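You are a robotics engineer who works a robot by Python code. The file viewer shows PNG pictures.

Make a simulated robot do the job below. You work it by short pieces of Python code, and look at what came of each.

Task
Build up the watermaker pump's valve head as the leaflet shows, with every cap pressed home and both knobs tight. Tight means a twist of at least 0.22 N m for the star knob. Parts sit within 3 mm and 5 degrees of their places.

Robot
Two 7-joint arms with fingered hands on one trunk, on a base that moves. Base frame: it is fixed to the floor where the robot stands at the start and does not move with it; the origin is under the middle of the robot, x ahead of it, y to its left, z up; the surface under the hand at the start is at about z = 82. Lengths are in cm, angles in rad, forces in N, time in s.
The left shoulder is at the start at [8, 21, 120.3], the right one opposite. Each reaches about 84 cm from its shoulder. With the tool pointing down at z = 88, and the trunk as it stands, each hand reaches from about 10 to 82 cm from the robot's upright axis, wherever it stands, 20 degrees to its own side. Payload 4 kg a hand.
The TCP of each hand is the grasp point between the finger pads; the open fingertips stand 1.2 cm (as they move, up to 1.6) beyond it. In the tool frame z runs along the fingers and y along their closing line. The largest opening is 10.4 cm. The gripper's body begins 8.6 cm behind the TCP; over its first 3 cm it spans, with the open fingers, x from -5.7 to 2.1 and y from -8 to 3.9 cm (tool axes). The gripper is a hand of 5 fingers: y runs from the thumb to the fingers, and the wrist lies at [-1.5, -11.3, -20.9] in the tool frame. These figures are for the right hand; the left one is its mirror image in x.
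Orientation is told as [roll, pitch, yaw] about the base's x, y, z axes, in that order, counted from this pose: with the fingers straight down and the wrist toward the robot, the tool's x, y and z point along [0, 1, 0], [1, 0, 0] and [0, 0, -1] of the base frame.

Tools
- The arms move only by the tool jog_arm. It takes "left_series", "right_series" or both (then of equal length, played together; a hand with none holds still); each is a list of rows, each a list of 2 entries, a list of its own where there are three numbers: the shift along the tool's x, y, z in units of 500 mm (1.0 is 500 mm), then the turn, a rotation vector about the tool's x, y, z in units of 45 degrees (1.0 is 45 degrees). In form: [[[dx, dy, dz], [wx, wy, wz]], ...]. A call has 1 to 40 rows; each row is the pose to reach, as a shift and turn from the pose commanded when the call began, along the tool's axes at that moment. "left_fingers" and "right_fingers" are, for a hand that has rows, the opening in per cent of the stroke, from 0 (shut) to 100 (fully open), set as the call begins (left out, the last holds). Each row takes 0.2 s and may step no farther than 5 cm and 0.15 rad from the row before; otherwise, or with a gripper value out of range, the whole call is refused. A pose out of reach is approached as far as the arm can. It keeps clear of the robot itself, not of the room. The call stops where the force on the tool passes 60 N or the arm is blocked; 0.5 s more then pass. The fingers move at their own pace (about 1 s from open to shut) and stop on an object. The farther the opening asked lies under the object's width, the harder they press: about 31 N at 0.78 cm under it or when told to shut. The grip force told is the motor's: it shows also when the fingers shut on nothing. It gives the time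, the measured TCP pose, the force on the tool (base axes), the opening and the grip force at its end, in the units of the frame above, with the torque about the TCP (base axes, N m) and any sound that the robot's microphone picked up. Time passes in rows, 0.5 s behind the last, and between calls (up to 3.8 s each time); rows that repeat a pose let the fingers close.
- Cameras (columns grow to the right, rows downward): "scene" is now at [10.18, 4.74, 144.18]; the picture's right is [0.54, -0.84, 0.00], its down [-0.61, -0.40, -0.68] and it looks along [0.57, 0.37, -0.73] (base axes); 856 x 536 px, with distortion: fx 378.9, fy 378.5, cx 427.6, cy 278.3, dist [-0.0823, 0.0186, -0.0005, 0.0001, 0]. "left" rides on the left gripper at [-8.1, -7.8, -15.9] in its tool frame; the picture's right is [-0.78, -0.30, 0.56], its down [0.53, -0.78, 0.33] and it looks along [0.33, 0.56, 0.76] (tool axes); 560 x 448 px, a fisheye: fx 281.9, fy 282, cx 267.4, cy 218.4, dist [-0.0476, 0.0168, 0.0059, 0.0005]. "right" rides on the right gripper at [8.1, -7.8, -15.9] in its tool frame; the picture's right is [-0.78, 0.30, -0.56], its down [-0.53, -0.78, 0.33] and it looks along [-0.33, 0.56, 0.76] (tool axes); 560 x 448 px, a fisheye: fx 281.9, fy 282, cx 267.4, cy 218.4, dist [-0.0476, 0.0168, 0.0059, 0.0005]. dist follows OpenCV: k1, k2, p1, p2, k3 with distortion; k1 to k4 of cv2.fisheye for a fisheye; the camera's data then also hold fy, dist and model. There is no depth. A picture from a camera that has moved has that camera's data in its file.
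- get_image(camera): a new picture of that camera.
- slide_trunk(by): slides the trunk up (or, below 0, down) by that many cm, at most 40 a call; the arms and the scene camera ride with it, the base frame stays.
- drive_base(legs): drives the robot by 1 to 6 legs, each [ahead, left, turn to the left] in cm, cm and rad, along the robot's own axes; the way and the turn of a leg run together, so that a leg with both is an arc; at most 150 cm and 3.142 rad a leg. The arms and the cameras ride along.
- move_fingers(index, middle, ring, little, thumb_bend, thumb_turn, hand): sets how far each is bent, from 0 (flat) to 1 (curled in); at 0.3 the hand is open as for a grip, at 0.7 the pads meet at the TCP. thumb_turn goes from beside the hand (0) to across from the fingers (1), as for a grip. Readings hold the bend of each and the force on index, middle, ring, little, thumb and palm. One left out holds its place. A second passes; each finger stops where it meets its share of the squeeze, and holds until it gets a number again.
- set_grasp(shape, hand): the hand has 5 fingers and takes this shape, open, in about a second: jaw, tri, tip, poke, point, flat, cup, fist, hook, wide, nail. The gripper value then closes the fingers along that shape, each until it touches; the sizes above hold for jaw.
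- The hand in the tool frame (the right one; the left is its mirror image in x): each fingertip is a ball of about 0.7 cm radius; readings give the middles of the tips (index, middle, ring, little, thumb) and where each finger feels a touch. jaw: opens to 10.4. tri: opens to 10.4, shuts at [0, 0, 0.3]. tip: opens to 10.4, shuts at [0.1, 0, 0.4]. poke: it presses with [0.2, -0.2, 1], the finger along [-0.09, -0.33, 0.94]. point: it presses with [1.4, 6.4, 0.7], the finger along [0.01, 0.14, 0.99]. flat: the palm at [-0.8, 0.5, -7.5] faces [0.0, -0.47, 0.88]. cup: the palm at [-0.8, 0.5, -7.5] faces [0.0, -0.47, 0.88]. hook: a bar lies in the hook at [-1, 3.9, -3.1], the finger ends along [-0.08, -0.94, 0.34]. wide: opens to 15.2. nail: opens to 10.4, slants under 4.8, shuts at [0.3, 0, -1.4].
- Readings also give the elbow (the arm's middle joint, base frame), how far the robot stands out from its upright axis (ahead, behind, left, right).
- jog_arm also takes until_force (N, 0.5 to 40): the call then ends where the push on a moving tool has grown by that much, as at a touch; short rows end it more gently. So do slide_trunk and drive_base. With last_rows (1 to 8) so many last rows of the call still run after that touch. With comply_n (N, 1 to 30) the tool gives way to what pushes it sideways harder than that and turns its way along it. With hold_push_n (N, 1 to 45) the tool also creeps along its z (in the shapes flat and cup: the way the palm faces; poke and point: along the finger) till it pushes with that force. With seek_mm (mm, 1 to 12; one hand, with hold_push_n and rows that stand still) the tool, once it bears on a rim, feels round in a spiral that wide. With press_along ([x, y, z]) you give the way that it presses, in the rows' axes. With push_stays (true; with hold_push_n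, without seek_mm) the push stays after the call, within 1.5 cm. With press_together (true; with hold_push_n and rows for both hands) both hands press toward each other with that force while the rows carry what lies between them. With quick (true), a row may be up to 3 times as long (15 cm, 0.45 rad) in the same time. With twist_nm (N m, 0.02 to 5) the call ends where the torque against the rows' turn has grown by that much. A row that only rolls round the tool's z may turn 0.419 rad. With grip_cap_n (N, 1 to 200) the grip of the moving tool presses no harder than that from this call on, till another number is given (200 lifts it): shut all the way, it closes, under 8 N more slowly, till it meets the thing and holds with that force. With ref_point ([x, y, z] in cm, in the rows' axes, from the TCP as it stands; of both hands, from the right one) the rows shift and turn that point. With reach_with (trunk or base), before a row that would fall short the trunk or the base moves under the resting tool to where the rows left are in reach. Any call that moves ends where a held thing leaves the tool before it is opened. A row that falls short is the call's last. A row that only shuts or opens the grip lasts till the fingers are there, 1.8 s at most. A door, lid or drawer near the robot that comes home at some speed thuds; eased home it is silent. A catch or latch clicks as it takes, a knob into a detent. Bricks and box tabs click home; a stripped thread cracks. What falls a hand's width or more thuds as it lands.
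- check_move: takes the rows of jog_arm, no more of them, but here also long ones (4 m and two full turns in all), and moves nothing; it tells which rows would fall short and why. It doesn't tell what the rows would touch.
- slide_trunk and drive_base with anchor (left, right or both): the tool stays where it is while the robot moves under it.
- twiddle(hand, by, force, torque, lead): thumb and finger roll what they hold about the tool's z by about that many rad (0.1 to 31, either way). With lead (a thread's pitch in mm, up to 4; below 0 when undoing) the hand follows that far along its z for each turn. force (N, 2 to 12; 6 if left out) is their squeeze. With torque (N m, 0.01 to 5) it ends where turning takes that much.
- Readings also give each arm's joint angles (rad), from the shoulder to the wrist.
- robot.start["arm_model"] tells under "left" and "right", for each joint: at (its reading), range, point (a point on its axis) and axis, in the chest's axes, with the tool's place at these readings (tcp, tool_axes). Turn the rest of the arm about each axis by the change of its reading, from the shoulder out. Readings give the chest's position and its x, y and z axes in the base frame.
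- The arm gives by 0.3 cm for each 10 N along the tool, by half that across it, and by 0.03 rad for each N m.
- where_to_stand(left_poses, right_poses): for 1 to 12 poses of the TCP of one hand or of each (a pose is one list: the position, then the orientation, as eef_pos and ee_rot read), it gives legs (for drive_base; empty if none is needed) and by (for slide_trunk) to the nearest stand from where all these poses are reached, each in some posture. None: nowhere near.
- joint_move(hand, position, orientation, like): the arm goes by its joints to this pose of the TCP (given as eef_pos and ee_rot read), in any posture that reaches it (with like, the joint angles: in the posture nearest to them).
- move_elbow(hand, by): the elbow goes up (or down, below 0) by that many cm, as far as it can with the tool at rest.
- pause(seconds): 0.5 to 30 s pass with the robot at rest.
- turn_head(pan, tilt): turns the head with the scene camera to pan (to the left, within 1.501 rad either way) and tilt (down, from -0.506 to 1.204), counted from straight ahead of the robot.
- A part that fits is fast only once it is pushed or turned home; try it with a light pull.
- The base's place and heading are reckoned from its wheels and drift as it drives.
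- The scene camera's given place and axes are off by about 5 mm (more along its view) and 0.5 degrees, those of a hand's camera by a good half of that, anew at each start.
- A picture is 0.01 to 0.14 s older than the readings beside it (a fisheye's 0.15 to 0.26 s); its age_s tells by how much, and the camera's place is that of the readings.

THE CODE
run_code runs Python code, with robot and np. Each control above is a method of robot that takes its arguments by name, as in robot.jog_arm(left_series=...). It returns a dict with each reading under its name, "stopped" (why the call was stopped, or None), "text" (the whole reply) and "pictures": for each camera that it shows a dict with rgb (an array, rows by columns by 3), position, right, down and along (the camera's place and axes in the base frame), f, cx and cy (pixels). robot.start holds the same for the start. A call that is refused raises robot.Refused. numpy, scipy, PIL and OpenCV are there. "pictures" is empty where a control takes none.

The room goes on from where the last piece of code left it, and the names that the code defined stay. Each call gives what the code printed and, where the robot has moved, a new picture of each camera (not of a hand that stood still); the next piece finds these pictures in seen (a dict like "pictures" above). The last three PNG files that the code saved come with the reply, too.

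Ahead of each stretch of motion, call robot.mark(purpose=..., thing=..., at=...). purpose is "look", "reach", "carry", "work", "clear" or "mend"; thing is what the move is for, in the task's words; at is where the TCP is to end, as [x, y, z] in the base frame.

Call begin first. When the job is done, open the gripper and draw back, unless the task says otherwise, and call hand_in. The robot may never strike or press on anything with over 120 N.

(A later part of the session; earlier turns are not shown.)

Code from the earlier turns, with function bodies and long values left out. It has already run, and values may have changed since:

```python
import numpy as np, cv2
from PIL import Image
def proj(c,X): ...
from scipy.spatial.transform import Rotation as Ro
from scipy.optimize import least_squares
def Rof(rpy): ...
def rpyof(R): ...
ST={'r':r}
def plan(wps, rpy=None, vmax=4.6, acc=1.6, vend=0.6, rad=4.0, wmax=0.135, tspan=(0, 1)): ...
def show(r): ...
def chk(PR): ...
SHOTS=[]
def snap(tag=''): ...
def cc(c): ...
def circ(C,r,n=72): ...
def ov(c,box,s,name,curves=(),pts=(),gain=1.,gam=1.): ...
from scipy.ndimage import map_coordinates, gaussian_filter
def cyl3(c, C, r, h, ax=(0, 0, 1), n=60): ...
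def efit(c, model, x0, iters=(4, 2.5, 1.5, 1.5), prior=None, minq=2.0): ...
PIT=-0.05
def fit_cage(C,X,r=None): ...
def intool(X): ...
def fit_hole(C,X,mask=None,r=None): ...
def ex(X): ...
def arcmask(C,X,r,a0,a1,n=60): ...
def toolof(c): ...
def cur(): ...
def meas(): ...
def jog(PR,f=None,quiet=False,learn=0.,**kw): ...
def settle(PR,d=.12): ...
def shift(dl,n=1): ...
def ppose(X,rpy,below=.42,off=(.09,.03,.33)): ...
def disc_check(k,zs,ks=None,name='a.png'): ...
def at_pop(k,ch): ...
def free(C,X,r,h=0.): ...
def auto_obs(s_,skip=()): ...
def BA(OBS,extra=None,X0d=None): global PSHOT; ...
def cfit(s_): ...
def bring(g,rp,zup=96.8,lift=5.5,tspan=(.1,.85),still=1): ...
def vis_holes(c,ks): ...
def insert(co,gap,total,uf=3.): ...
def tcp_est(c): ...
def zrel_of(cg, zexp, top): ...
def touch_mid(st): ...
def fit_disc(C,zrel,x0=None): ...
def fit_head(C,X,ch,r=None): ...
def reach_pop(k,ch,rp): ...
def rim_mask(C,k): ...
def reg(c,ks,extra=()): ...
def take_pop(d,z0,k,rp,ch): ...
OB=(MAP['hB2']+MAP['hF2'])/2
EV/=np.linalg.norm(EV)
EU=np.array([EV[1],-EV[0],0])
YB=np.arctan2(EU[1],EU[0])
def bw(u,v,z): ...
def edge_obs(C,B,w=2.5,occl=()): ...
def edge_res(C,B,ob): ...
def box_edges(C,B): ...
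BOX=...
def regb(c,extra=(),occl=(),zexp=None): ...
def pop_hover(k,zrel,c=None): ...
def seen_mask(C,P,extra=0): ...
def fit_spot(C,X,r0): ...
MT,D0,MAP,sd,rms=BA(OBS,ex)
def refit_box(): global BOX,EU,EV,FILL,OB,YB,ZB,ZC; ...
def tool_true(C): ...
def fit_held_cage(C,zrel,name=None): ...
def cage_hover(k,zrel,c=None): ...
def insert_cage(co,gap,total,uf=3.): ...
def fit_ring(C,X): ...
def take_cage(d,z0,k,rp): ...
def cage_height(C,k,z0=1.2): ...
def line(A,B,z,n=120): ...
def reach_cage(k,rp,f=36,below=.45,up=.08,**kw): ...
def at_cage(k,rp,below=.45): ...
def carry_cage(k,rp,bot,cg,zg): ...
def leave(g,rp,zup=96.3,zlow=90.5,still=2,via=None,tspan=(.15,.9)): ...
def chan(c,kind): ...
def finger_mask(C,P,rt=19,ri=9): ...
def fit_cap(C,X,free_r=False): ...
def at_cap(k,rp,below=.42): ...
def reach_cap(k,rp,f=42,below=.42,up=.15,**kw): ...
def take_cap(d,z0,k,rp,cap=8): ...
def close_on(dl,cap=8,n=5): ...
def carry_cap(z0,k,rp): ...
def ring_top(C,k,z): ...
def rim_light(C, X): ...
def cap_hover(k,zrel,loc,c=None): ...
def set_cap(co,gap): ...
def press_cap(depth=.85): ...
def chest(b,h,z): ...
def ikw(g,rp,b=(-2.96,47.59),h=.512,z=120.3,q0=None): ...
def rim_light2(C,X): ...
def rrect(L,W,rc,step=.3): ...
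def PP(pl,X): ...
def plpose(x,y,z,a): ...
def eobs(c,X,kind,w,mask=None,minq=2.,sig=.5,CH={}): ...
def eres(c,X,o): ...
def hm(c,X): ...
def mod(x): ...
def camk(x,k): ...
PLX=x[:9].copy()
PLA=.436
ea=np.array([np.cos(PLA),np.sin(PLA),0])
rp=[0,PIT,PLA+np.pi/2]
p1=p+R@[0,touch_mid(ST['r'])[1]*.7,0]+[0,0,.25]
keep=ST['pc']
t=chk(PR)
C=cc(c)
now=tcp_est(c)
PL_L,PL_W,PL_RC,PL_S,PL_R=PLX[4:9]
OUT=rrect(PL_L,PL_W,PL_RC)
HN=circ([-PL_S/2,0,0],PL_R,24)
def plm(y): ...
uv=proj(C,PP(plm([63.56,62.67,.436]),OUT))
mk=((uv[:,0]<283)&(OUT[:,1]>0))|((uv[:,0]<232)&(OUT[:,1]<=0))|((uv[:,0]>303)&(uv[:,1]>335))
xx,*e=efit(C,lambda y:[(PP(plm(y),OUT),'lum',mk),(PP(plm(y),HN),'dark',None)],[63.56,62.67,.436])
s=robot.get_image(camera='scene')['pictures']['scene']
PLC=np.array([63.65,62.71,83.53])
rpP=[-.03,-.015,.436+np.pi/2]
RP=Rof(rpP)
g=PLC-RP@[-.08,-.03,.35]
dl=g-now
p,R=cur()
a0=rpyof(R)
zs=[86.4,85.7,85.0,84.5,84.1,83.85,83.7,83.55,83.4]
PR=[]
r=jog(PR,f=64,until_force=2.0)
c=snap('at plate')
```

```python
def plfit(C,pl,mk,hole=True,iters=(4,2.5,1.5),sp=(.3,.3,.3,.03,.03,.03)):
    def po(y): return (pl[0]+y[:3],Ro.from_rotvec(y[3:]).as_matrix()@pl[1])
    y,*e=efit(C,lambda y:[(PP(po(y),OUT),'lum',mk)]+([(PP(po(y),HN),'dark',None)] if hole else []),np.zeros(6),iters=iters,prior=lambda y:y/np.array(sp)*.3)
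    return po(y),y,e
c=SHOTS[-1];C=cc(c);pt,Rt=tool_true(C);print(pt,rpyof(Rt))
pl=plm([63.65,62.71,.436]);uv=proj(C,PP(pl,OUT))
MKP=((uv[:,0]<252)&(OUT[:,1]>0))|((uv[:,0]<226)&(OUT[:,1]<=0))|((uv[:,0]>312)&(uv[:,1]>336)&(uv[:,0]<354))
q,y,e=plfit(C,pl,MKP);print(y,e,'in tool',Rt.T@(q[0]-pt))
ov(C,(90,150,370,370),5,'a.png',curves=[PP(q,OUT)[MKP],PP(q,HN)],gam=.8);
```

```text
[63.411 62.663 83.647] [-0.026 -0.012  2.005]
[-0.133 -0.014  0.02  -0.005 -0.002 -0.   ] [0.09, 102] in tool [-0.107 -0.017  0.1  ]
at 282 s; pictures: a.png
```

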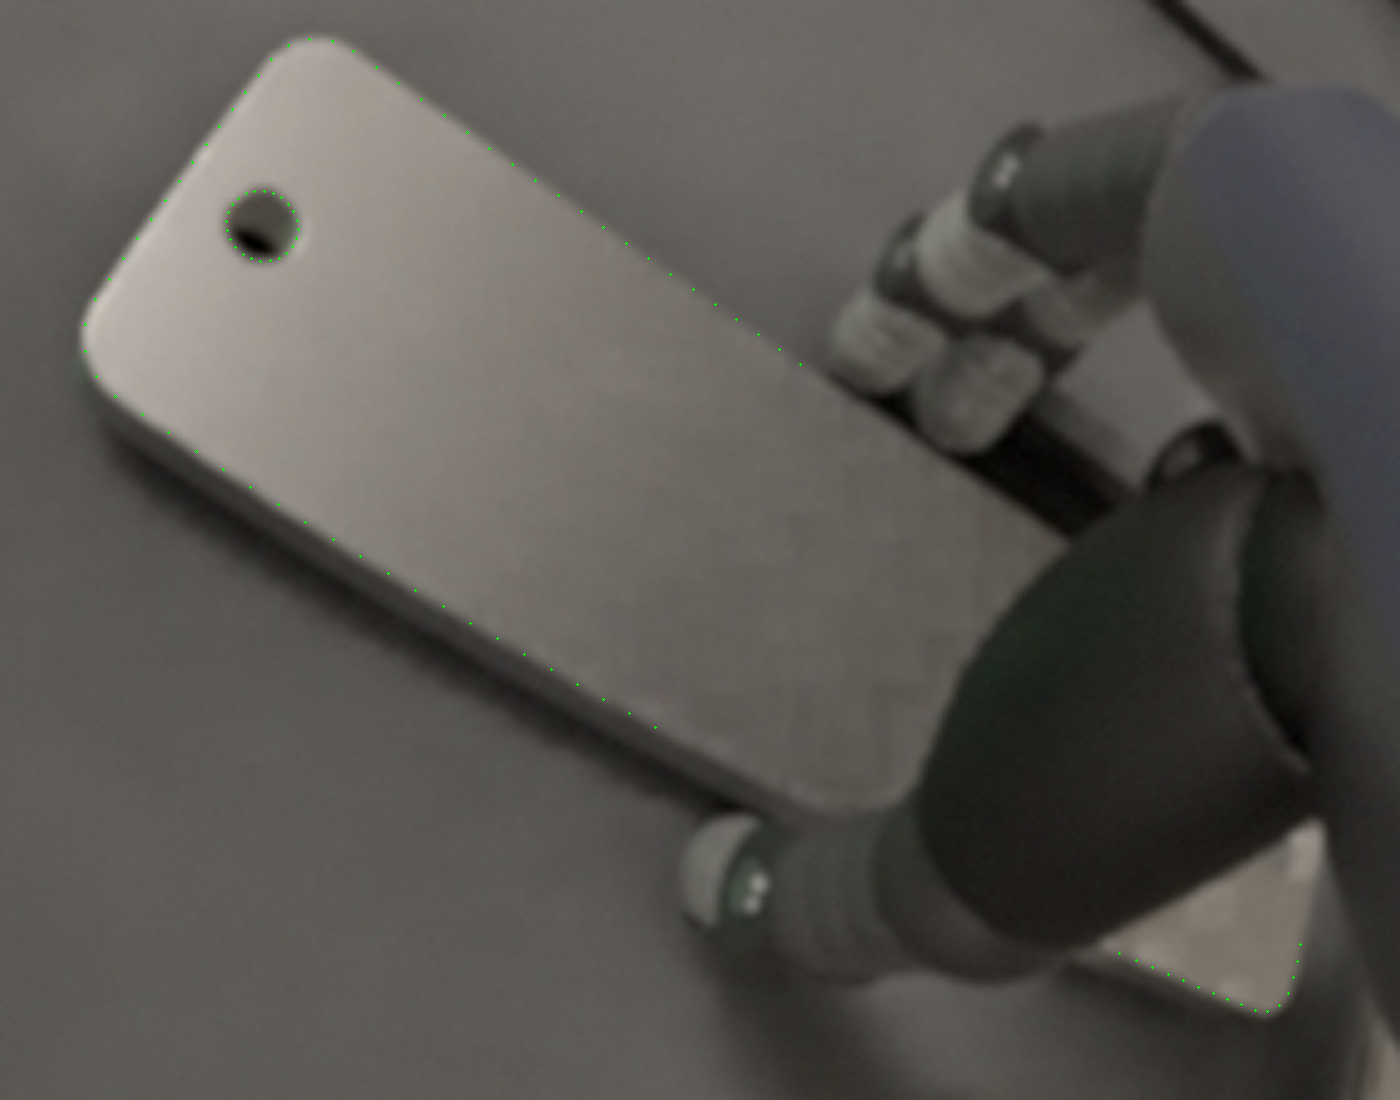

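```python
PLAT=(q,pt,Rt)
p,R=cur();r=jog([(p+[0,0,.02],R)]*4,f=0,grip_cap_n=22);print(r['right_fingertips'],r.get('right_touch'))
c=snap('grip plate');C=cc(c);pt,Rt=tool_true(C);q,y,e=plfit(C,PLAT[0],MKP);print(y,e,'in tool',Rt.T@(q[0]-pt),pt,rpyof(Rt))
ov(C,(90,150,370,370),5,'a.png',curves=[PP(q,OUT)[MKP],PP(q,HN)],gam=.8);
```

```text
err [ 0.15 -0.06 -0.16] [-0.008 -0.     0.001]
t 283.7 stop None p [63.59, 62.67, 83.46] rot [-0.027, -0.008, 2.008] F [0.5, 0.5, 0.6] T [-0.09, -0.05, 0.0] w 4.93 g 21.7
  tips [0.77, 3.17, 0.39] [0.02, -3.55, 0.34] ff [10.9, 10.5, 0.0, 0.1, 21.7, 0.0] q [0.415, 1.009, 0.059, 0.565, 0.602, -1.649, -1.719] elb [40.32, 44.62, 102.12] chest [-2.8, 47.99, 120.29]
  > left_mean force: [-0.47, 0.39, -0.09]
  > right_mean force: [-0.31, 0.65, 1.2]
  > right_touch: [[0.82, 2.76, 0.41], [-0.83, 2.83, 0.52], -, -, [0.02, -3.02, 0.44]]
  > right joints allow a turn about the tool's z of: [3.491, -0.349]
[[0.77, 3.17, 0.39], [-0.74, 3.2, 0.43], [-2.49, -0.65, -6.32], [-3.63, -0.65, -6.81], [0.02, -3.55, 0.34]] [[0.82, 2.76, 0.41], [-0.83, 2.83, 0.52], None, None, [0.02, -3.02, 0.44]]
[ 0.138 -0.032 -0.037  0.006  0.    -0.001] [0.1, 102] in tool [-0.035 -0.017  0.126] [63.614 62.662 83.638] [-0.026 -0.008  2.005]
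at 284 s; pictures: scene, right, a.png
```

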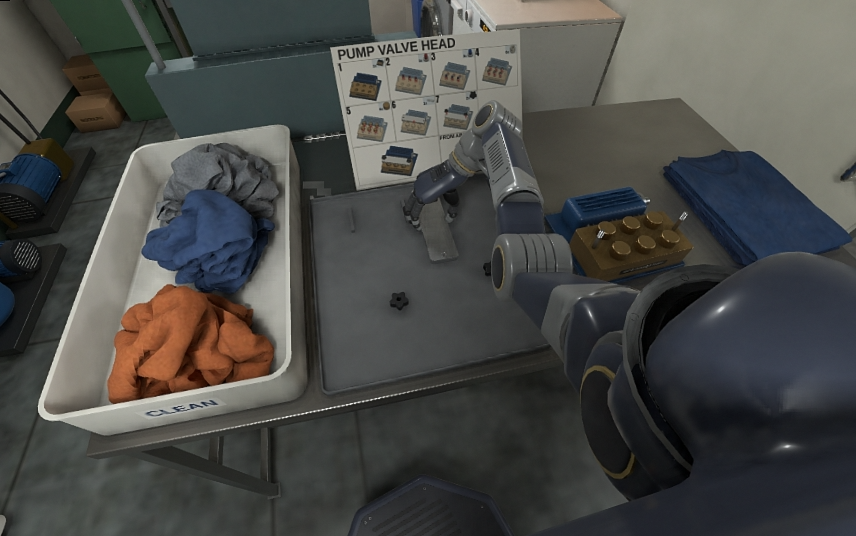

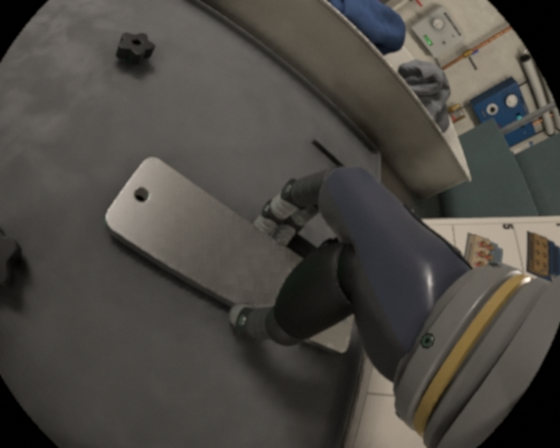

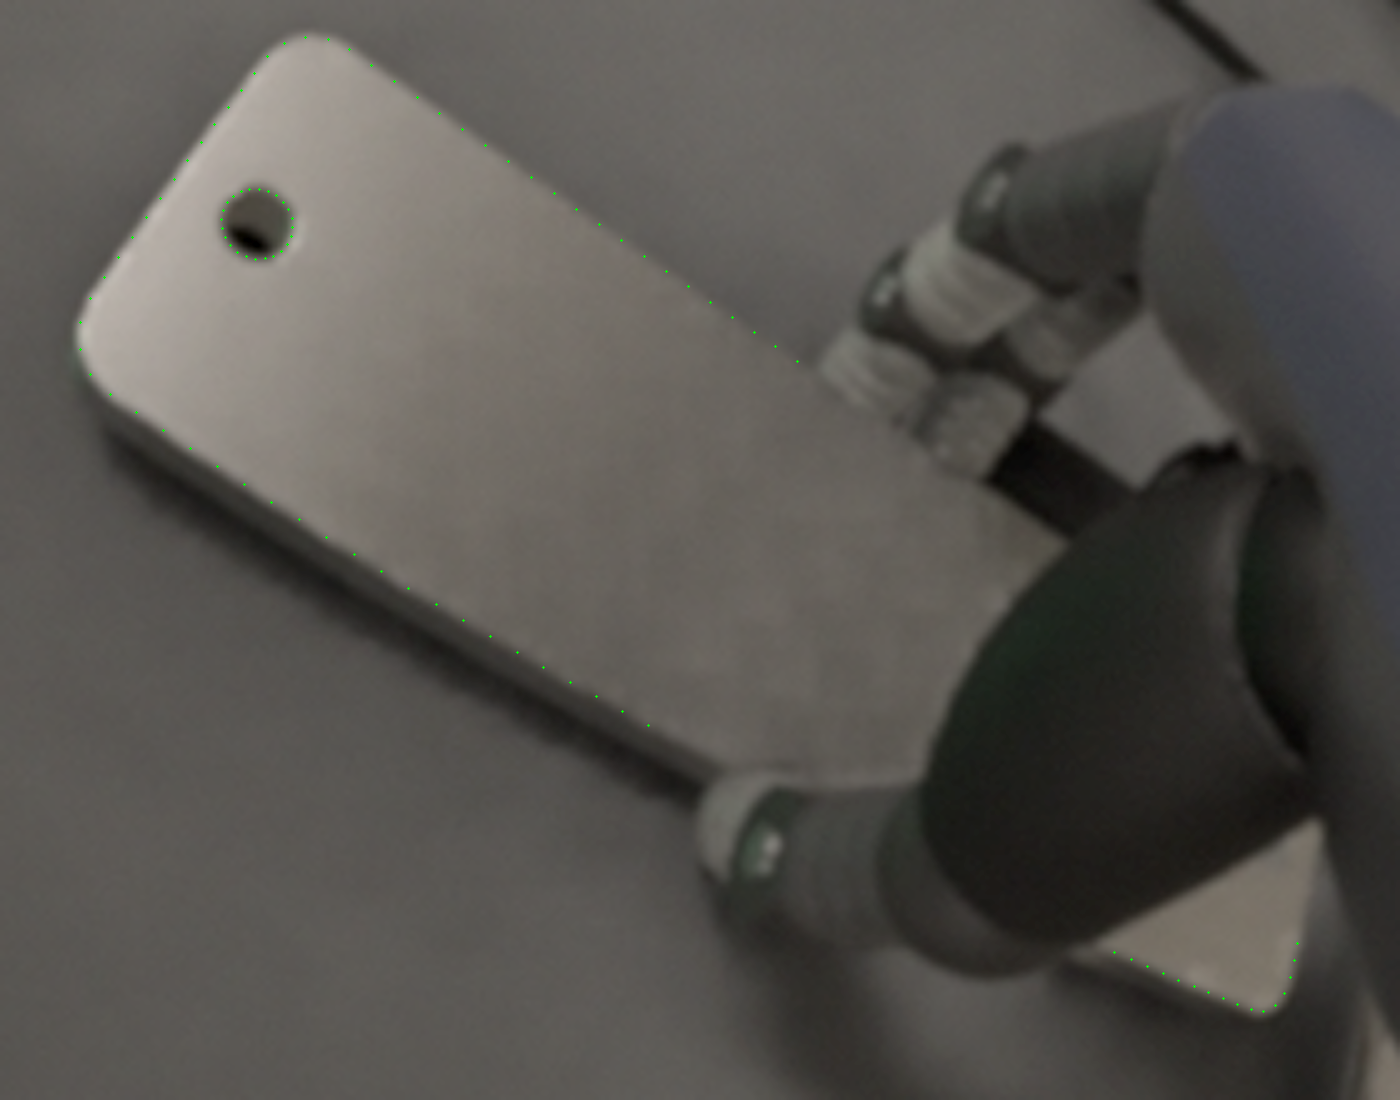

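```python
PLG=(Rt.T@(q[0]-pt),Rt.T@q[1]);cPLG=c
print(BOX)
ids=[10,18,22,25,28,32,35,40,44,47,50,54,59,62,65,68];REG={}
tiles=[]
for i in ids:
    D,x_,e_=regb(SHOTS[i]);REG[i]=D
    u=proj(D,MAP['sLt']-[0,0,2.3]);im=ov(D,(u[0]-30,u[1]-30,u[0]+30,u[1]+30),5,None,curves=[cyl3(D,MAP['sLt'],.39,4.5)],gam=.7)
    t=np.zeros((300,300,3),np.uint8);t[:im.shape[0],:im.shape[1]]=im[:300,:300];cv2.putText(t,str(i),(5,20),0,.7,(255,255,0),2);tiles.append(t)
Image.fromarray(np.vstack([np.hstack(tiles[k:k+4]) for k in range(0,16,4)])).save('a.png')
```

```text
[ -5.184   5.194 -10.656  10.566  83.     88.158]
at 284 s; pictures: a.png
```

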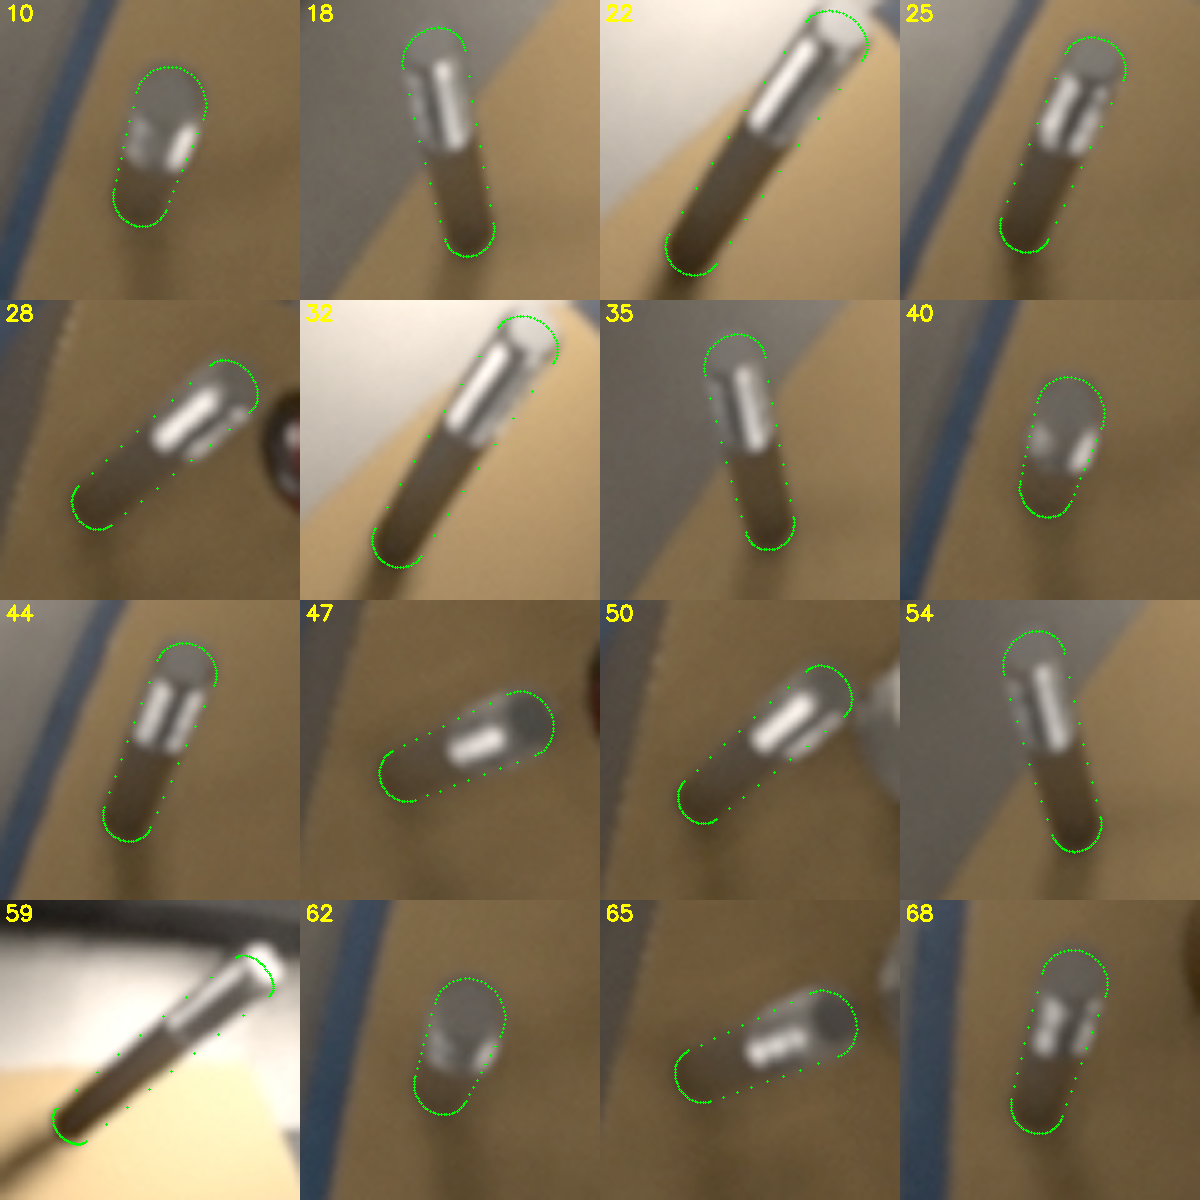

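```python
ids2=[10,25,28,40,44,47,50,62,65,68];y=np.r_[MAP['sLt'],.39]
for w in(2.5,1.5):
    O=[eobs(REG[i],cyl3(REG[i],y[:3],y[3],y[2]-88.25),'nbrass',w,minq=3) for i in ids2]
    s=least_squares(lambda z:np.concatenate([eres(REG[i],cyl3(REG[i],z[:3],z[3],z[2]-88.25),o) for i,o in zip(ids2,O)]),y,loss='cauchy',f_scale=.3);y=s.x
print(y,(y[:3]-bw(0,0,0))@np.array([EU,EV]).T,np.median(abs(s.fun[s.fun!=0])));STUD=y.copy()
ZS=92.82;TH=1.05
Rpl=Ro.from_rotvec([0,0,YB-np.pi/2]).as_matrix();Rg=Rpl@PLG[1].T;rp=rpyof(Rg);g=np.r_[OB[:2]+[.05,.05],ZS+TH+.7]-Rg@PLG[0];print(rp,g)
robot.mark(purpose='carry',thing='steel plate',at=[g[0],g[1],91.1])
p,R=cur()
PR=[(p+[0,0,.25],R),(p+[0,0,1.],R)];keep=ST['pc'];ST['pc']=p+[0,0,1.]
try: PR+=settle(plan([p+[0,0,7.],[63.2,46,97.3],[g[0],g[1],97.3],g],rp,rad=3.5,tspan=(.08,.8),vmax=3.8,acc=1.2,wmax=.11))
finally: ST['pc']=keep
PR+=[PR[-1]]*2;print(len(PR))
t=chk(PR);assert 'every row is in reach' in t
r=jog(PR,learn=.15);print(r['right_fingertips'],r.get('right_touch'));c=snap('plate over studs')
```

```text
[59.424 30.481 92.843  0.373] [0.025 9.368] 0.36928827126103997
[-0.024 -0.008  0.485] [63.817 22.274 94.695]
27
every row is in reach
right fingertips at the last pose, as now bent (base frame): [[66.3, 24.4, 94.2], [67.1, 23.0, 94.3], [64.4, 19.9, 101.0], [64.8, 18.8, 101.5], [60.8, 20.6, 94.3]]
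err [ 0.153 -0.044 -0.195] [-0.     0.003 -0.002]
t 289.6 stop None p [63.97, 22.23, 94.5] rot [-0.023, -0.005, 0.483] F [1.3, 1.1, -3.7] T [0.01, 0.01, -0.03] w 4.83 g 21.8
  tips [0.92, 3.21, 0.42] [0.02, -3.55, 0.34] ff [10.3, 10.2, 0.1, 0.0, 20.4, 0.1] q [0.986, 0.791, 0.394, 1.414, 0.288, -1.812, -0.974] elb [36.82, 32.78, 97.76] chest [-2.63, 47.93, 120.29]
  > left_mean force: [-0.16, 0.08, -0.31]
  > right_mean force: [0.13, 0.06, -4.03]
  > right_touch: [[0.88, 2.77, 0.48], [-0.78, 2.75, 0.38], -, -, [0.02, -2.98, 0.32]]
  > right joints allow a turn about the tool's z of: [3.316, -1.571]
[[0.92, 3.21, 0.42], [-0.74, 3.2, 0.43], [-2.44, -0.5, -6.52], [-3.67, -0.54, -7.08], [0.02, -3.55, 0.34]] [[0.88, 2.77, 0.48], [-0.78, 2.75, 0.38], None, None, [0.02, -2.98, 0.32]]
at 290 s; pictures: scene, right
```

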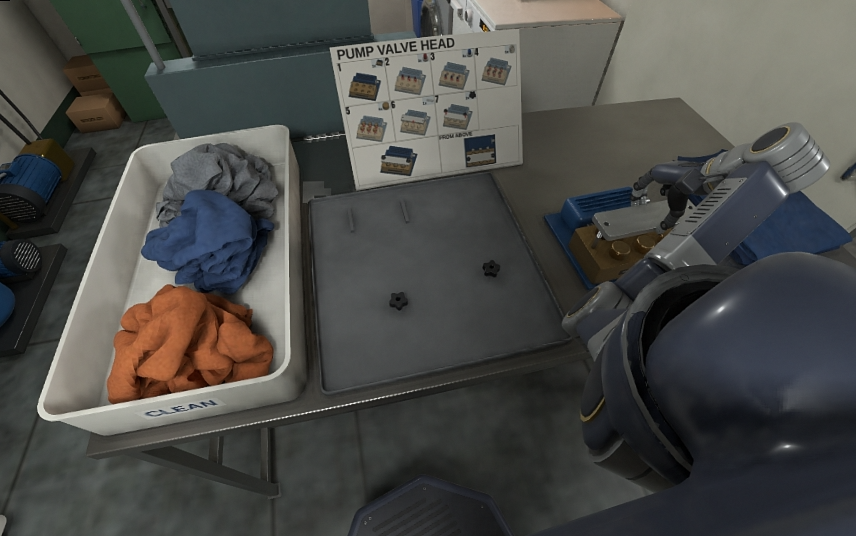

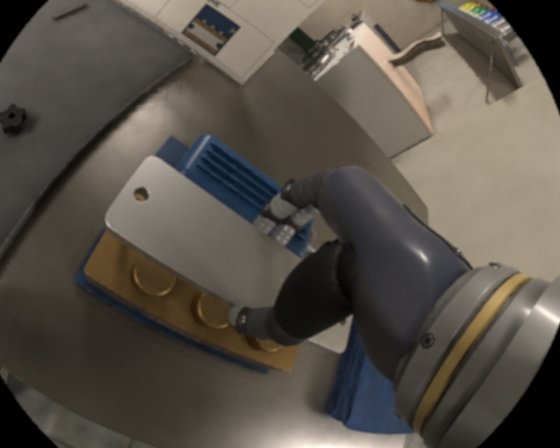

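```python
def bline(a,b,n): return bw(np.linspace(a[0],b[0],n),np.linspace(a[1],b[1],n),BOX[5])
def lobs(c,X,out,kind,w,minq=3.,sig=.5,CH={}):
    key=(id(c['rgb']),kind)
    if key not in CH:
        a=255*(c['rgb']/255.)**2.2*4;CH[key]=gaussian_filter(a[...,0]-a[...,2] if kind=='rb' else chan(c,kind),sig)
    uv=proj(c,X);t=np.gradient(uv,axis=0);n=np.stack([t[:,1],-t[:,0]],1);n/=np.linalg.norm(n,axis=1,keepdims=True);n*=np.sign(np.sum(n*(proj(c,X+.1*out)-uv),1))[:,None]
    s=np.arange(-w-.5,w+.51,.1);Q=uv[:,None]+n[:,None]*s[None,:,None]
    v=map_coordinates(CH[key],[Q[...,1],Q[...,0]],order=3,mode='nearest');g=-(v[:,10:]-v[:,:-10]);s2=s[5:-5];j=g.argmax(1)
    return uv+n*s2[j][:,None],n,((j>0)&(j<len(s2)-1)&(g.max(1)>minq))*1.
C=cc(c)
LN=[(bline((BOX[0],10.2),(BOX[0],-10.2),60),-EU),(bline((-4.9,BOX[3]),(-2.,BOX[3]),12),EV),(bline((-4.9,BOX[2]),(-2.2,BOX[2]),10),-EV)]
ov(C,(60,140,370,390),4.5,'a.png',curves=[l for l,_ in LN]+[circ(MAP[k]+[0,0,1.7],1.6,30) for k in('hF1','hF2','hF3')],gam=.7)
```

```text
at 290 s; pictures: a.png
```

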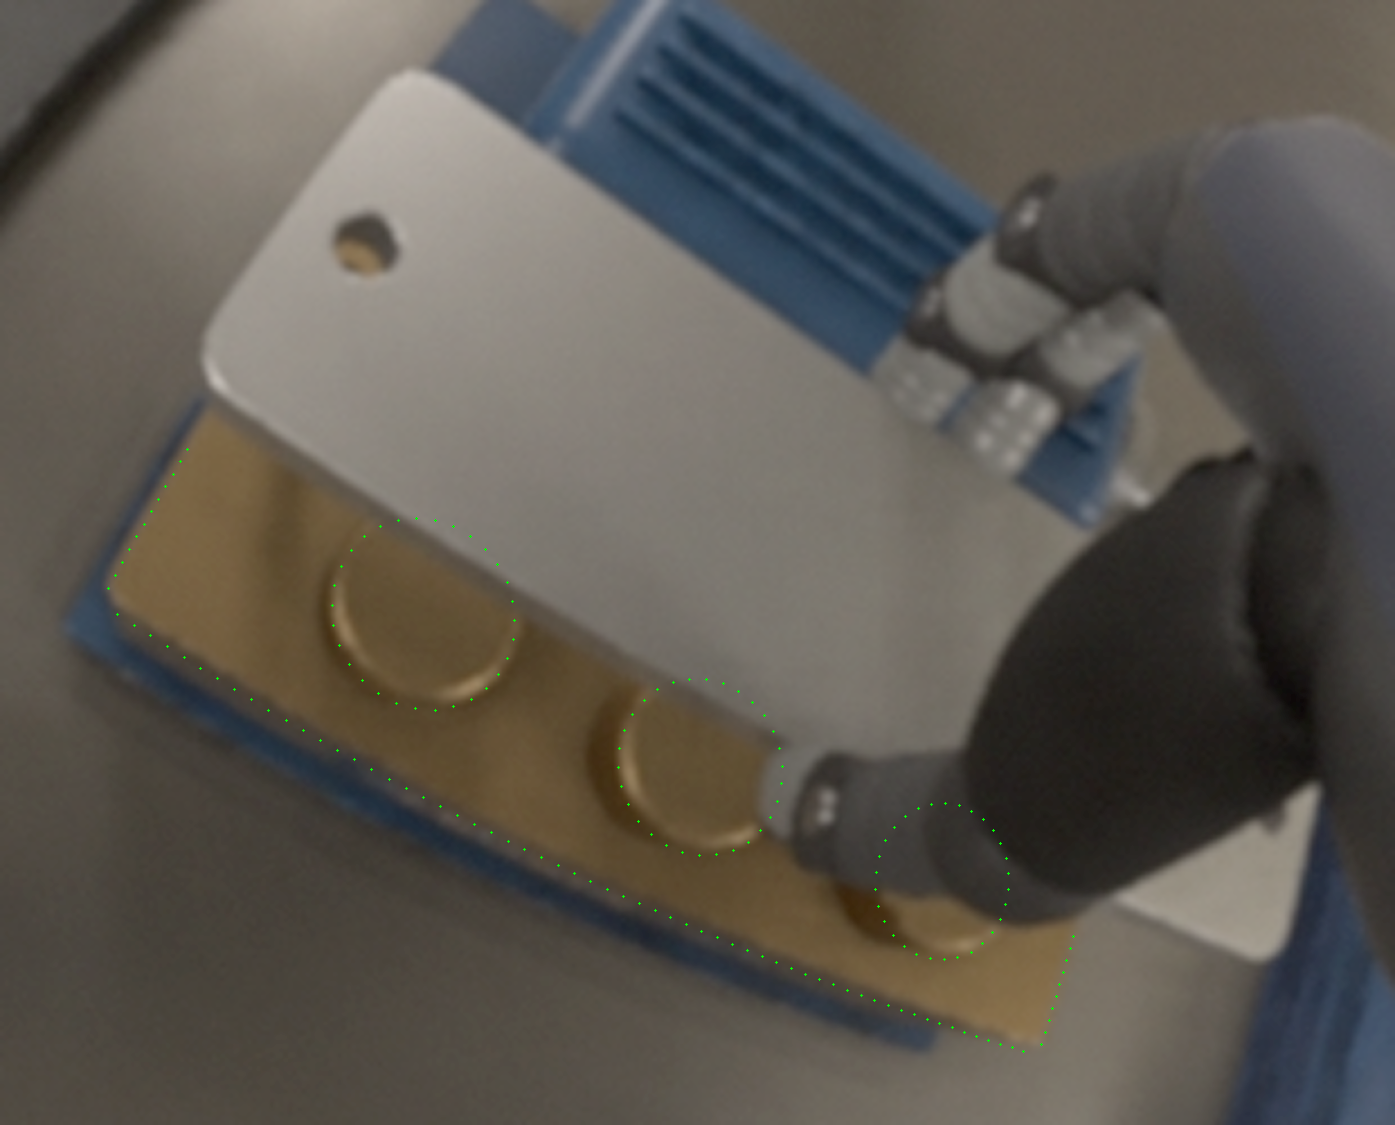

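```python
def camx(C,x):
    D=dict(C);D['position']=C['position']+x[:3];Q=Ro.from_rotvec(x[3:6]).as_matrix()
    for k in('right','down','along'):D[k]=Q@C[k]
    return D
def regl(c,LN,sp=.12,sr=(.002,.002,.004)):
    C=cc(c);pm=np.array(c['st']['right_eef_pos'])-toolof(c)[0];x=np.r_[pm/2,0,0,0]
    for w in(4,2.5,2):
        O=[lobs(camx(C,x),X,o,'rb',w) for X,o in LN]
        f=lambda x:np.concatenate([eres(camx(C,x),X,o)/.4 for (X,_),o in zip(LN,O)]+[(x[:3]-pm/2)/[sp,sp,.06],x[3:]/np.array(sr)])
        x=least_squares(f,x,loss='soft_l1',x_scale=[1,1,1,.03,.03,.03]).x
    D=camx(C,x);return D,x,[(int(o[2].sum()),round(float(np.median(abs(eres(D,X,o))[o[2]>0])),2)) for (X,_),o in zip(LN,O) if o[2].any()]
def blk(X): return np.array([(X[:2]-OB[:2])@EU[:2],(X[:2]-OB[:2])@EV[:2],X[2]])
def plate_state(c,LN,name='a.png'):
    D,x,e=regl(c,LN);pt,Rt=tool_true(D);print('reg',x.round(4),e)
    pl=(pt+Rt@PLG[0],Rt@PLG[1]);uv=proj(D,PP(pl,OUT))
    mk=((uv[:,0]<250)&(OUT[:,1]>0))|((uv[:,0]<224)&(OUT[:,1]<=0))|((uv[:,0]>312)&(uv[:,1]>322)&(uv[:,0]<356))
    q,y,e=plfit(D,pl,mk,hole=False,sp=(.1,.1,.1,.01,.01,.01));print('slip',y.round(4),e)
    hl,hr=PP(q,[-9.4,0,0]),PP(q,[9.4,0,0]);print('left',blk(hl),'right',blk(hr),'centre',blk(q[0]),'tilt',(q[1][:,2]@EU).round(4),(q[1][:,2]@EV).round(4))
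    ov(D,(60,140,370,390),4.5,name,curves=[l for l,_ in LN]+[circ(MAP[k]+[0,0,1.7],1.6,30) for k in('hF1','hF2','hF3')]+[PP(q,OUT)[mk],PP(q,circ([-9.4,0,0],.48,20)),PP(q,circ([9.4,0,0],.48,20))],gam=.7)
    return D,q,pt,Rt
D,q,pt,Rt=plate_state(c,LN);print(pt,rpyof(Rt))
for k in('hF1','hF2'):
    Y,e=rim_light(D,MAP[k]+[0,0,1.74]);print(k,blk(Y)-blk(MAP[k]),e)
```

```text
reg [-0.118 -0.099 -0.079 -0.001  0.    -0.004] [(60, 0.2), (12, 0.05), (9, 0.14)]
slip [-0.045 -0.054 -0.018  0.024 -0.003  0.   ] [0.08, 82]
left [-0.027  9.222 94.637] right [-0.138 -9.574 94.265] centre [-0.082 -0.176 94.451] tilt -0.0098 -0.0197
[63.823 22.084 94.593] [-0.024 -0.004  0.478]
hF1 [ 0.03  -0.014  1.74 ] [0.05, 14]
hF2 [ 0.034 -0.049  1.74 ] [0.1, 18]
at 290 s; pictures: a.png
```

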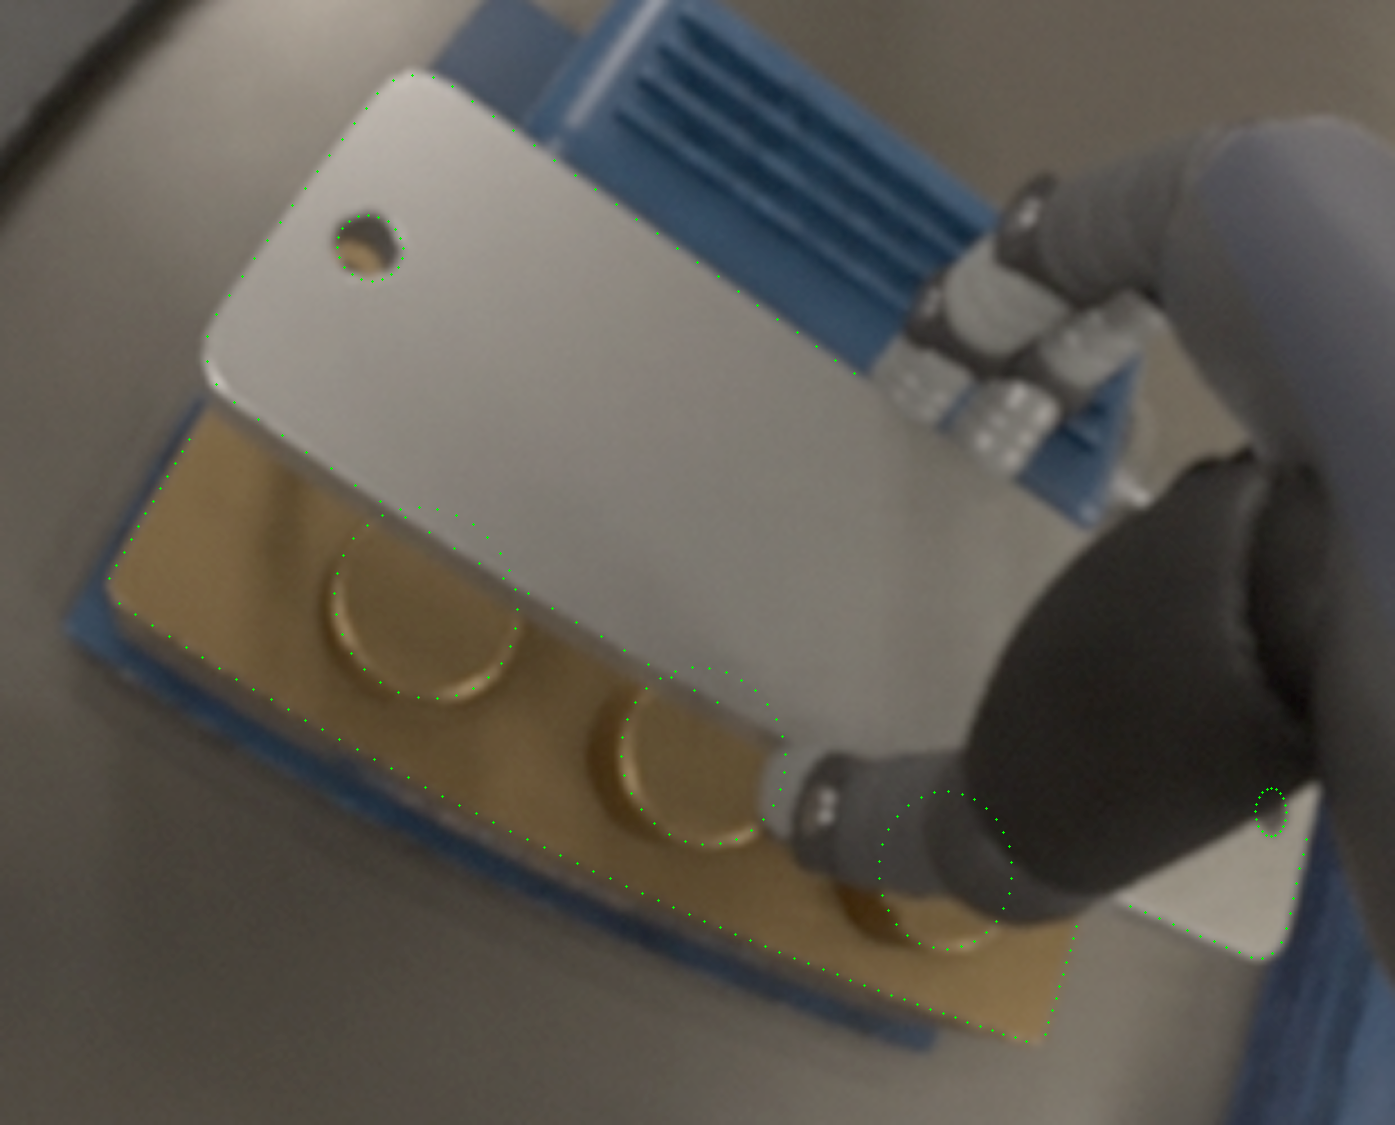

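```python
def plate_corr(q,pt,keep_tilt=0.):
    hl,hr=blk(PP(q,[-9.44,0,0])),blk(PP(q,[9.44,0,0]));el=np.array([.02,9.38])-hl[:2];eur=0.005-hr[0]
    dpsi=(eur-el[0])/18.88;dc=EU*(el[0]+eur)/2+EV*el[1]
    n=q[1][:,2];nt=np.array([0,0,1.])+EV*keep_tilt;Q=Ro.from_rotvec([0,0,dpsi]).as_matrix()@Ro.from_rotvec(np.cross(n,nt)).as_matrix()
    cen=q[0]-n*TH;print('corr',dc,dpsi,'gap',cen[2]-92.84)
    return dc+(cen-pt)-Q@(cen-pt),Q,cen[2]-92.84
dp,Q,gap=plate_corr(q,pt);p,R=cur();rv=Ro.from_matrix(Q).as_rotvec()
PR=[(p+dp*.7+[0,0,-.12],Ro.from_rotvec(rv*.7).as_matrix()@R)]+[(p+dp+[0,0,-(gap-.25)],Q@R)]*3
r=jog(PR,until_force=2.5);c=snap('plate over studs 2');D,q,pt,Rt=plate_state(c,LN);print(pt,rpyof(Rt));plate_corr(q,pt);
```

```text
corr [0.029 0.149 0.   ] 0.005123336550888957 gap 0.5610353533621151
err [-0.031 -0.017  0.015] [-0.001  0.001  0.   ]
t 290.6 stop None p [63.89, 22.41, 94.3] rot [-0.044, 0.004, 0.49] F [-0.4, 0.2, -4.1] T [0.02, -0.02, 0.01] w 4.83 g 22.5
  tips [0.92, 3.21, 0.42] [0.02, -3.55, 0.34] ff [10.3, 10.3, 0.0, 0.1, 20.6, 0.0] q [0.977, 0.775, 0.384, 1.431, 0.279, -1.799, -0.979] elb [36.34, 32.88, 97.75] chest [-2.64, 47.93, 120.29]
  > left_mean force: [0.02, -0.4, -0.17]
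  > right_mean force: [-0.49, -0.01, -4.1]
  > right_touch: [[0.98, 2.83, 0.47], [-0.81, 2.84, 0.41], -, -, [0.03, -3.04, 0.33]]
  > right joints allow a turn about the tool's z of: [3.491, -1.745]
reg [ 0.005 -0.031 -0.038 -0.     0.001 -0.003] [(60, 0.2), (12, 0.08), (10, 0.24)]
slip [-0.044 -0.058 -0.017  0.023 -0.003  0.001] [0.09, 82]
left [-0.074  9.387 94.173] right [-0.036 -9.413 94.175] centre [-0.055 -0.013 94.174] tilt -0.0009 0.0001
[63.769 22.247 94.315] [-0.043  0.005  0.486]
corr [ 0.082 -0.01   0.   ] -0.0028550202700779745 gap 0.2844355853403471
at 291 s; pictures: scene, right, a.png
```

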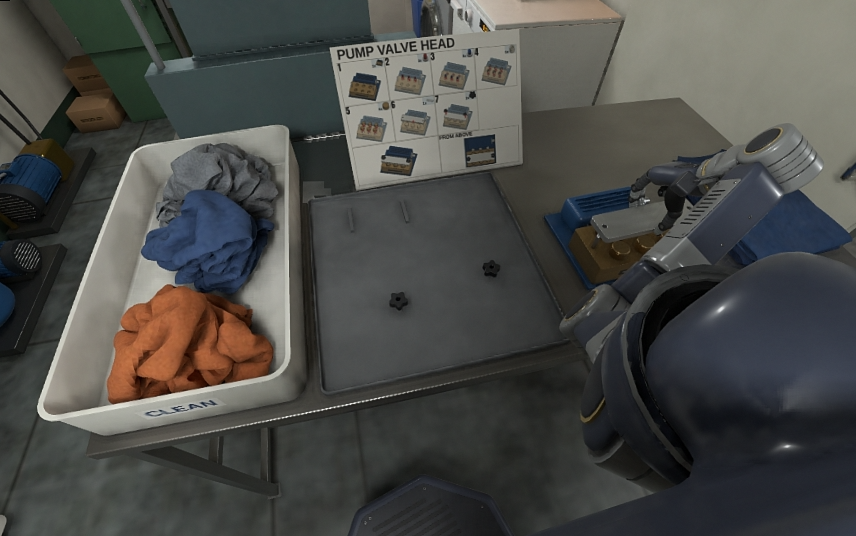

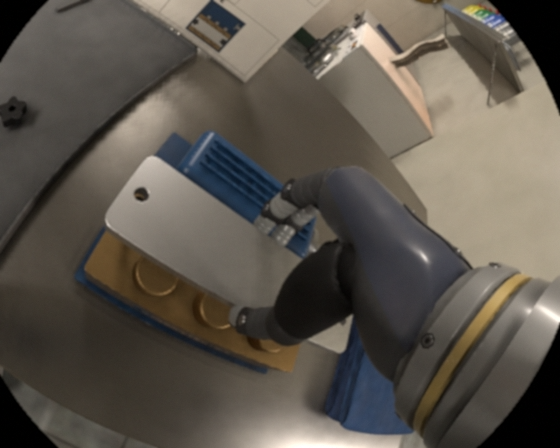

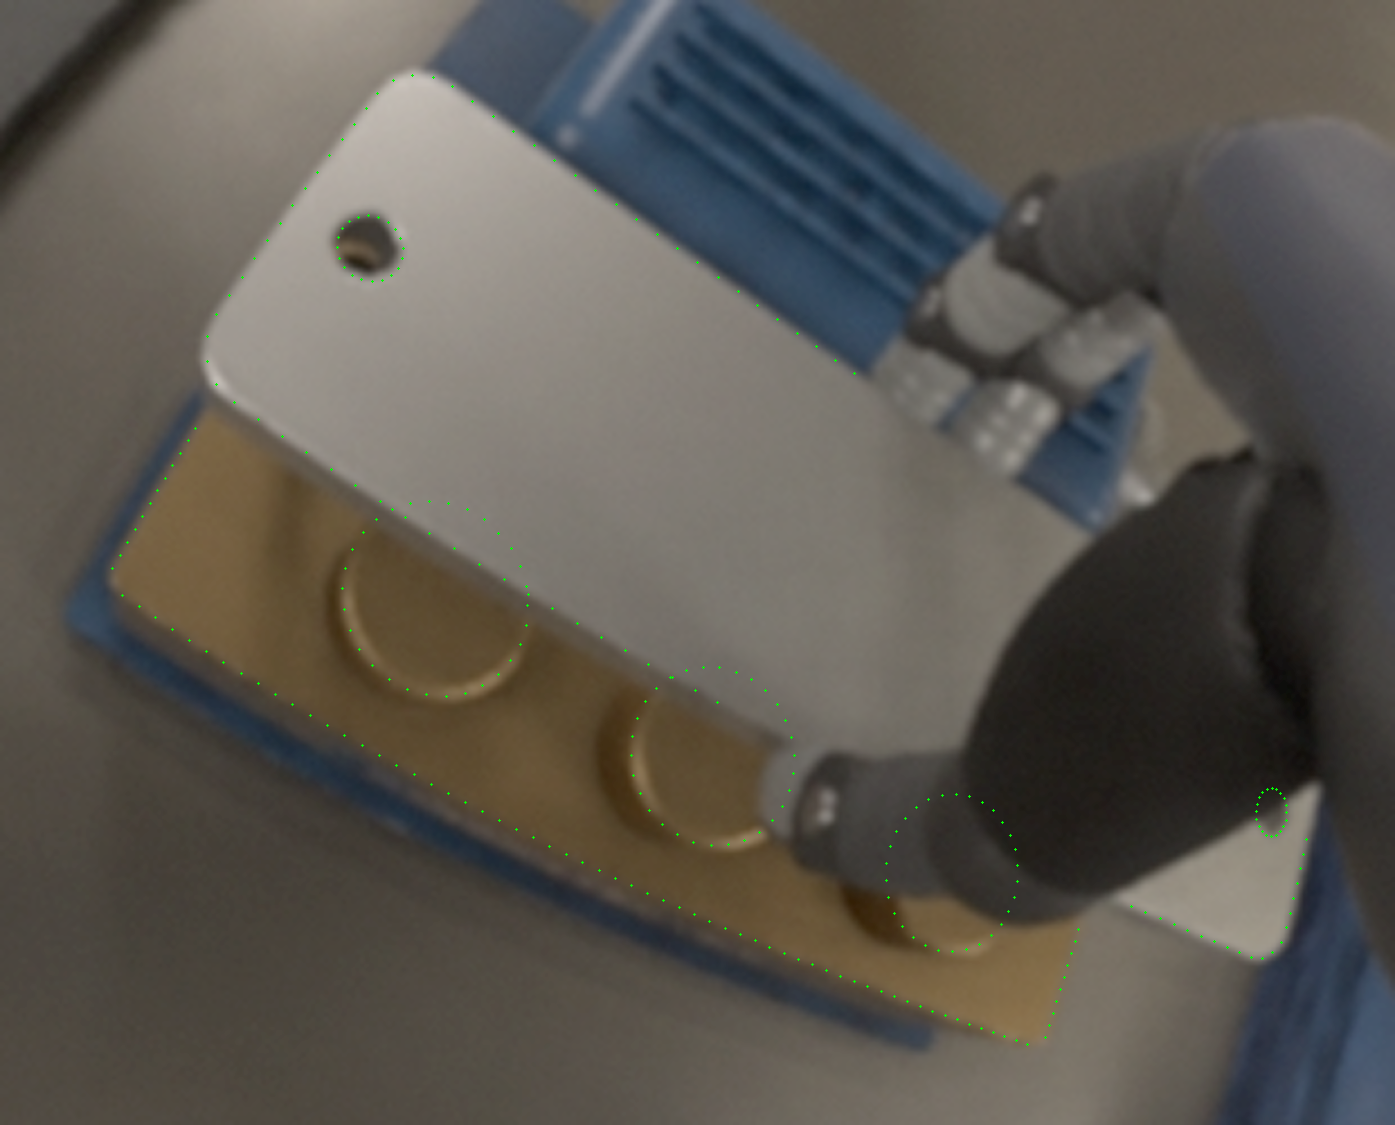

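```python
cs=[snap('plate over studs 2') for _ in range(1)]
u=proj(D,PP(q,[-9.44,0,0]));bx=(u[0]-14,u[1]-14,u[0]+14,u[1]+14)
Dm=dict(D);Dm['rgb']=((c['rgb'].astype(float)+cs[0]['rgb'])/2).astype(np.uint8)
a=ov(Dm,bx,24,None,gam=.6)
b=ov(Dm,bx,24,None,curves=[PP(q,circ([-9.44,0,0],.48,60)),PP(q,circ([-9.44,0,-TH],.48,60))],pts=list(circ(STUD[:3],.385,20)),gam=.6)
Image.fromarray(np.hstack([a,b])).save('a.png')
```

```text
at 291 s; pictures: a.png
```

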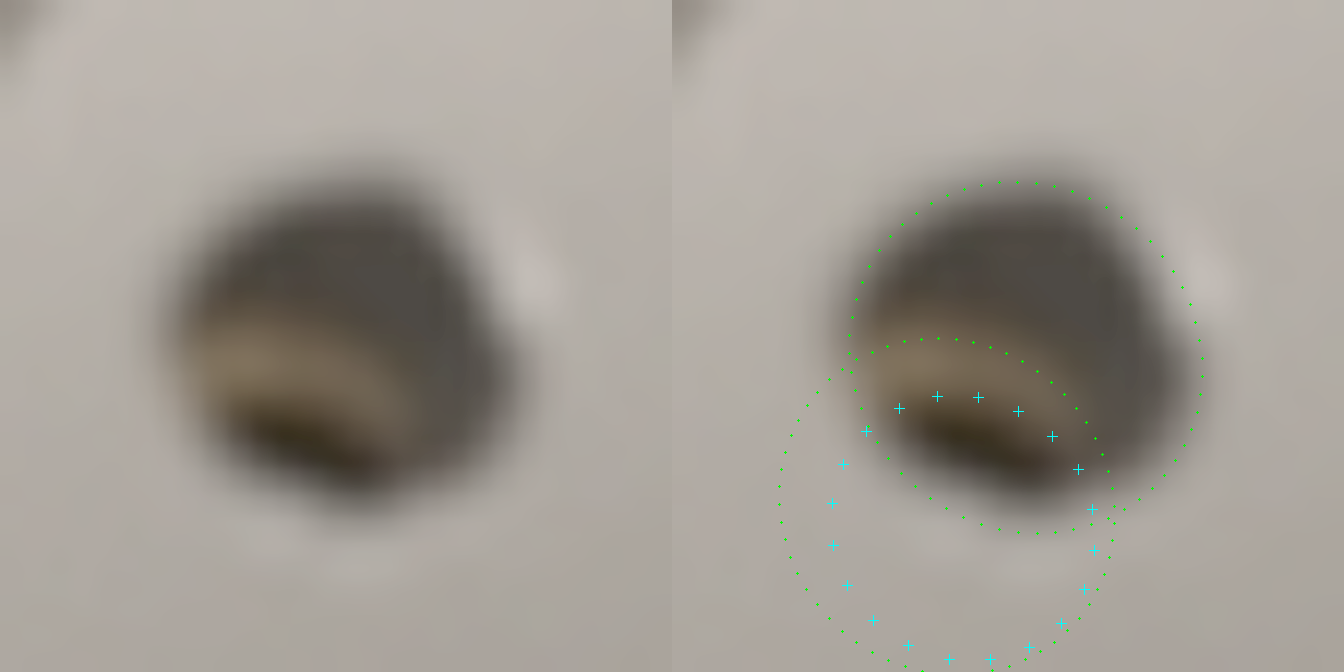

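```python
p,R=cur();Q=Ro.from_rotvec([0,0,-.0022]).as_matrix();dp=np.array([.07,-.015,0])
ds=[.08,.18,.3,.45,.65,.95,1.4,1.9,2.4,2.8,3.1,3.3,3.5]
r=jog([(p+dp+[0,0,-d_],Q@R) for d_ in ds],until_force=2.5);print(p[2]-meas()[0][2],r.get('right_touch'))
if r['stopped']: ST['Rc']=Q@R
c=snap('plate down')
```

```text
t 293.7 stop stopped in row 13 (right hand): the force on the tool changed by as much as was asked; the commanded pose now lies on the row's line, as far along as the tool got p [63.95, 22.44, 91.45] rot [-0.044, 0.004, 0.49] F [-0.6, -0.6, -2.8] T [0.04, 0.0, 0.02] w 4.73 g 22.0
  tips [0.92, 3.21, 0.42] [0.02, -3.55, 0.34] ff [10.2, 10.7, 0.0, 0.0, 21.2, 0.1] q [0.972, 0.721, 0.393, 1.407, 0.291, -1.728, -1.007] elb [35.18, 33.16, 96.46] chest [-2.66, 47.94, 120.29]
  > right_touch: [[0.89, 2.82, 0.39], [-0.77, 2.74, 0.3], -, -, [0.07, -3.0, 0.35]]
  > right joints allow a turn about the tool's z of: [3.491, -1.745]
  > stopped in row 13 (right hand): the force on the tool changed by as much as was asked; the commanded pose now lies on the row's line, as far along as the tool got
2.8345168305479547 [[0.89, 2.82, 0.39], [-0.77, 2.74, 0.3], None, None, [0.07, -3.0, 0.35]]
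at 294 s; pictures: scene, right
```

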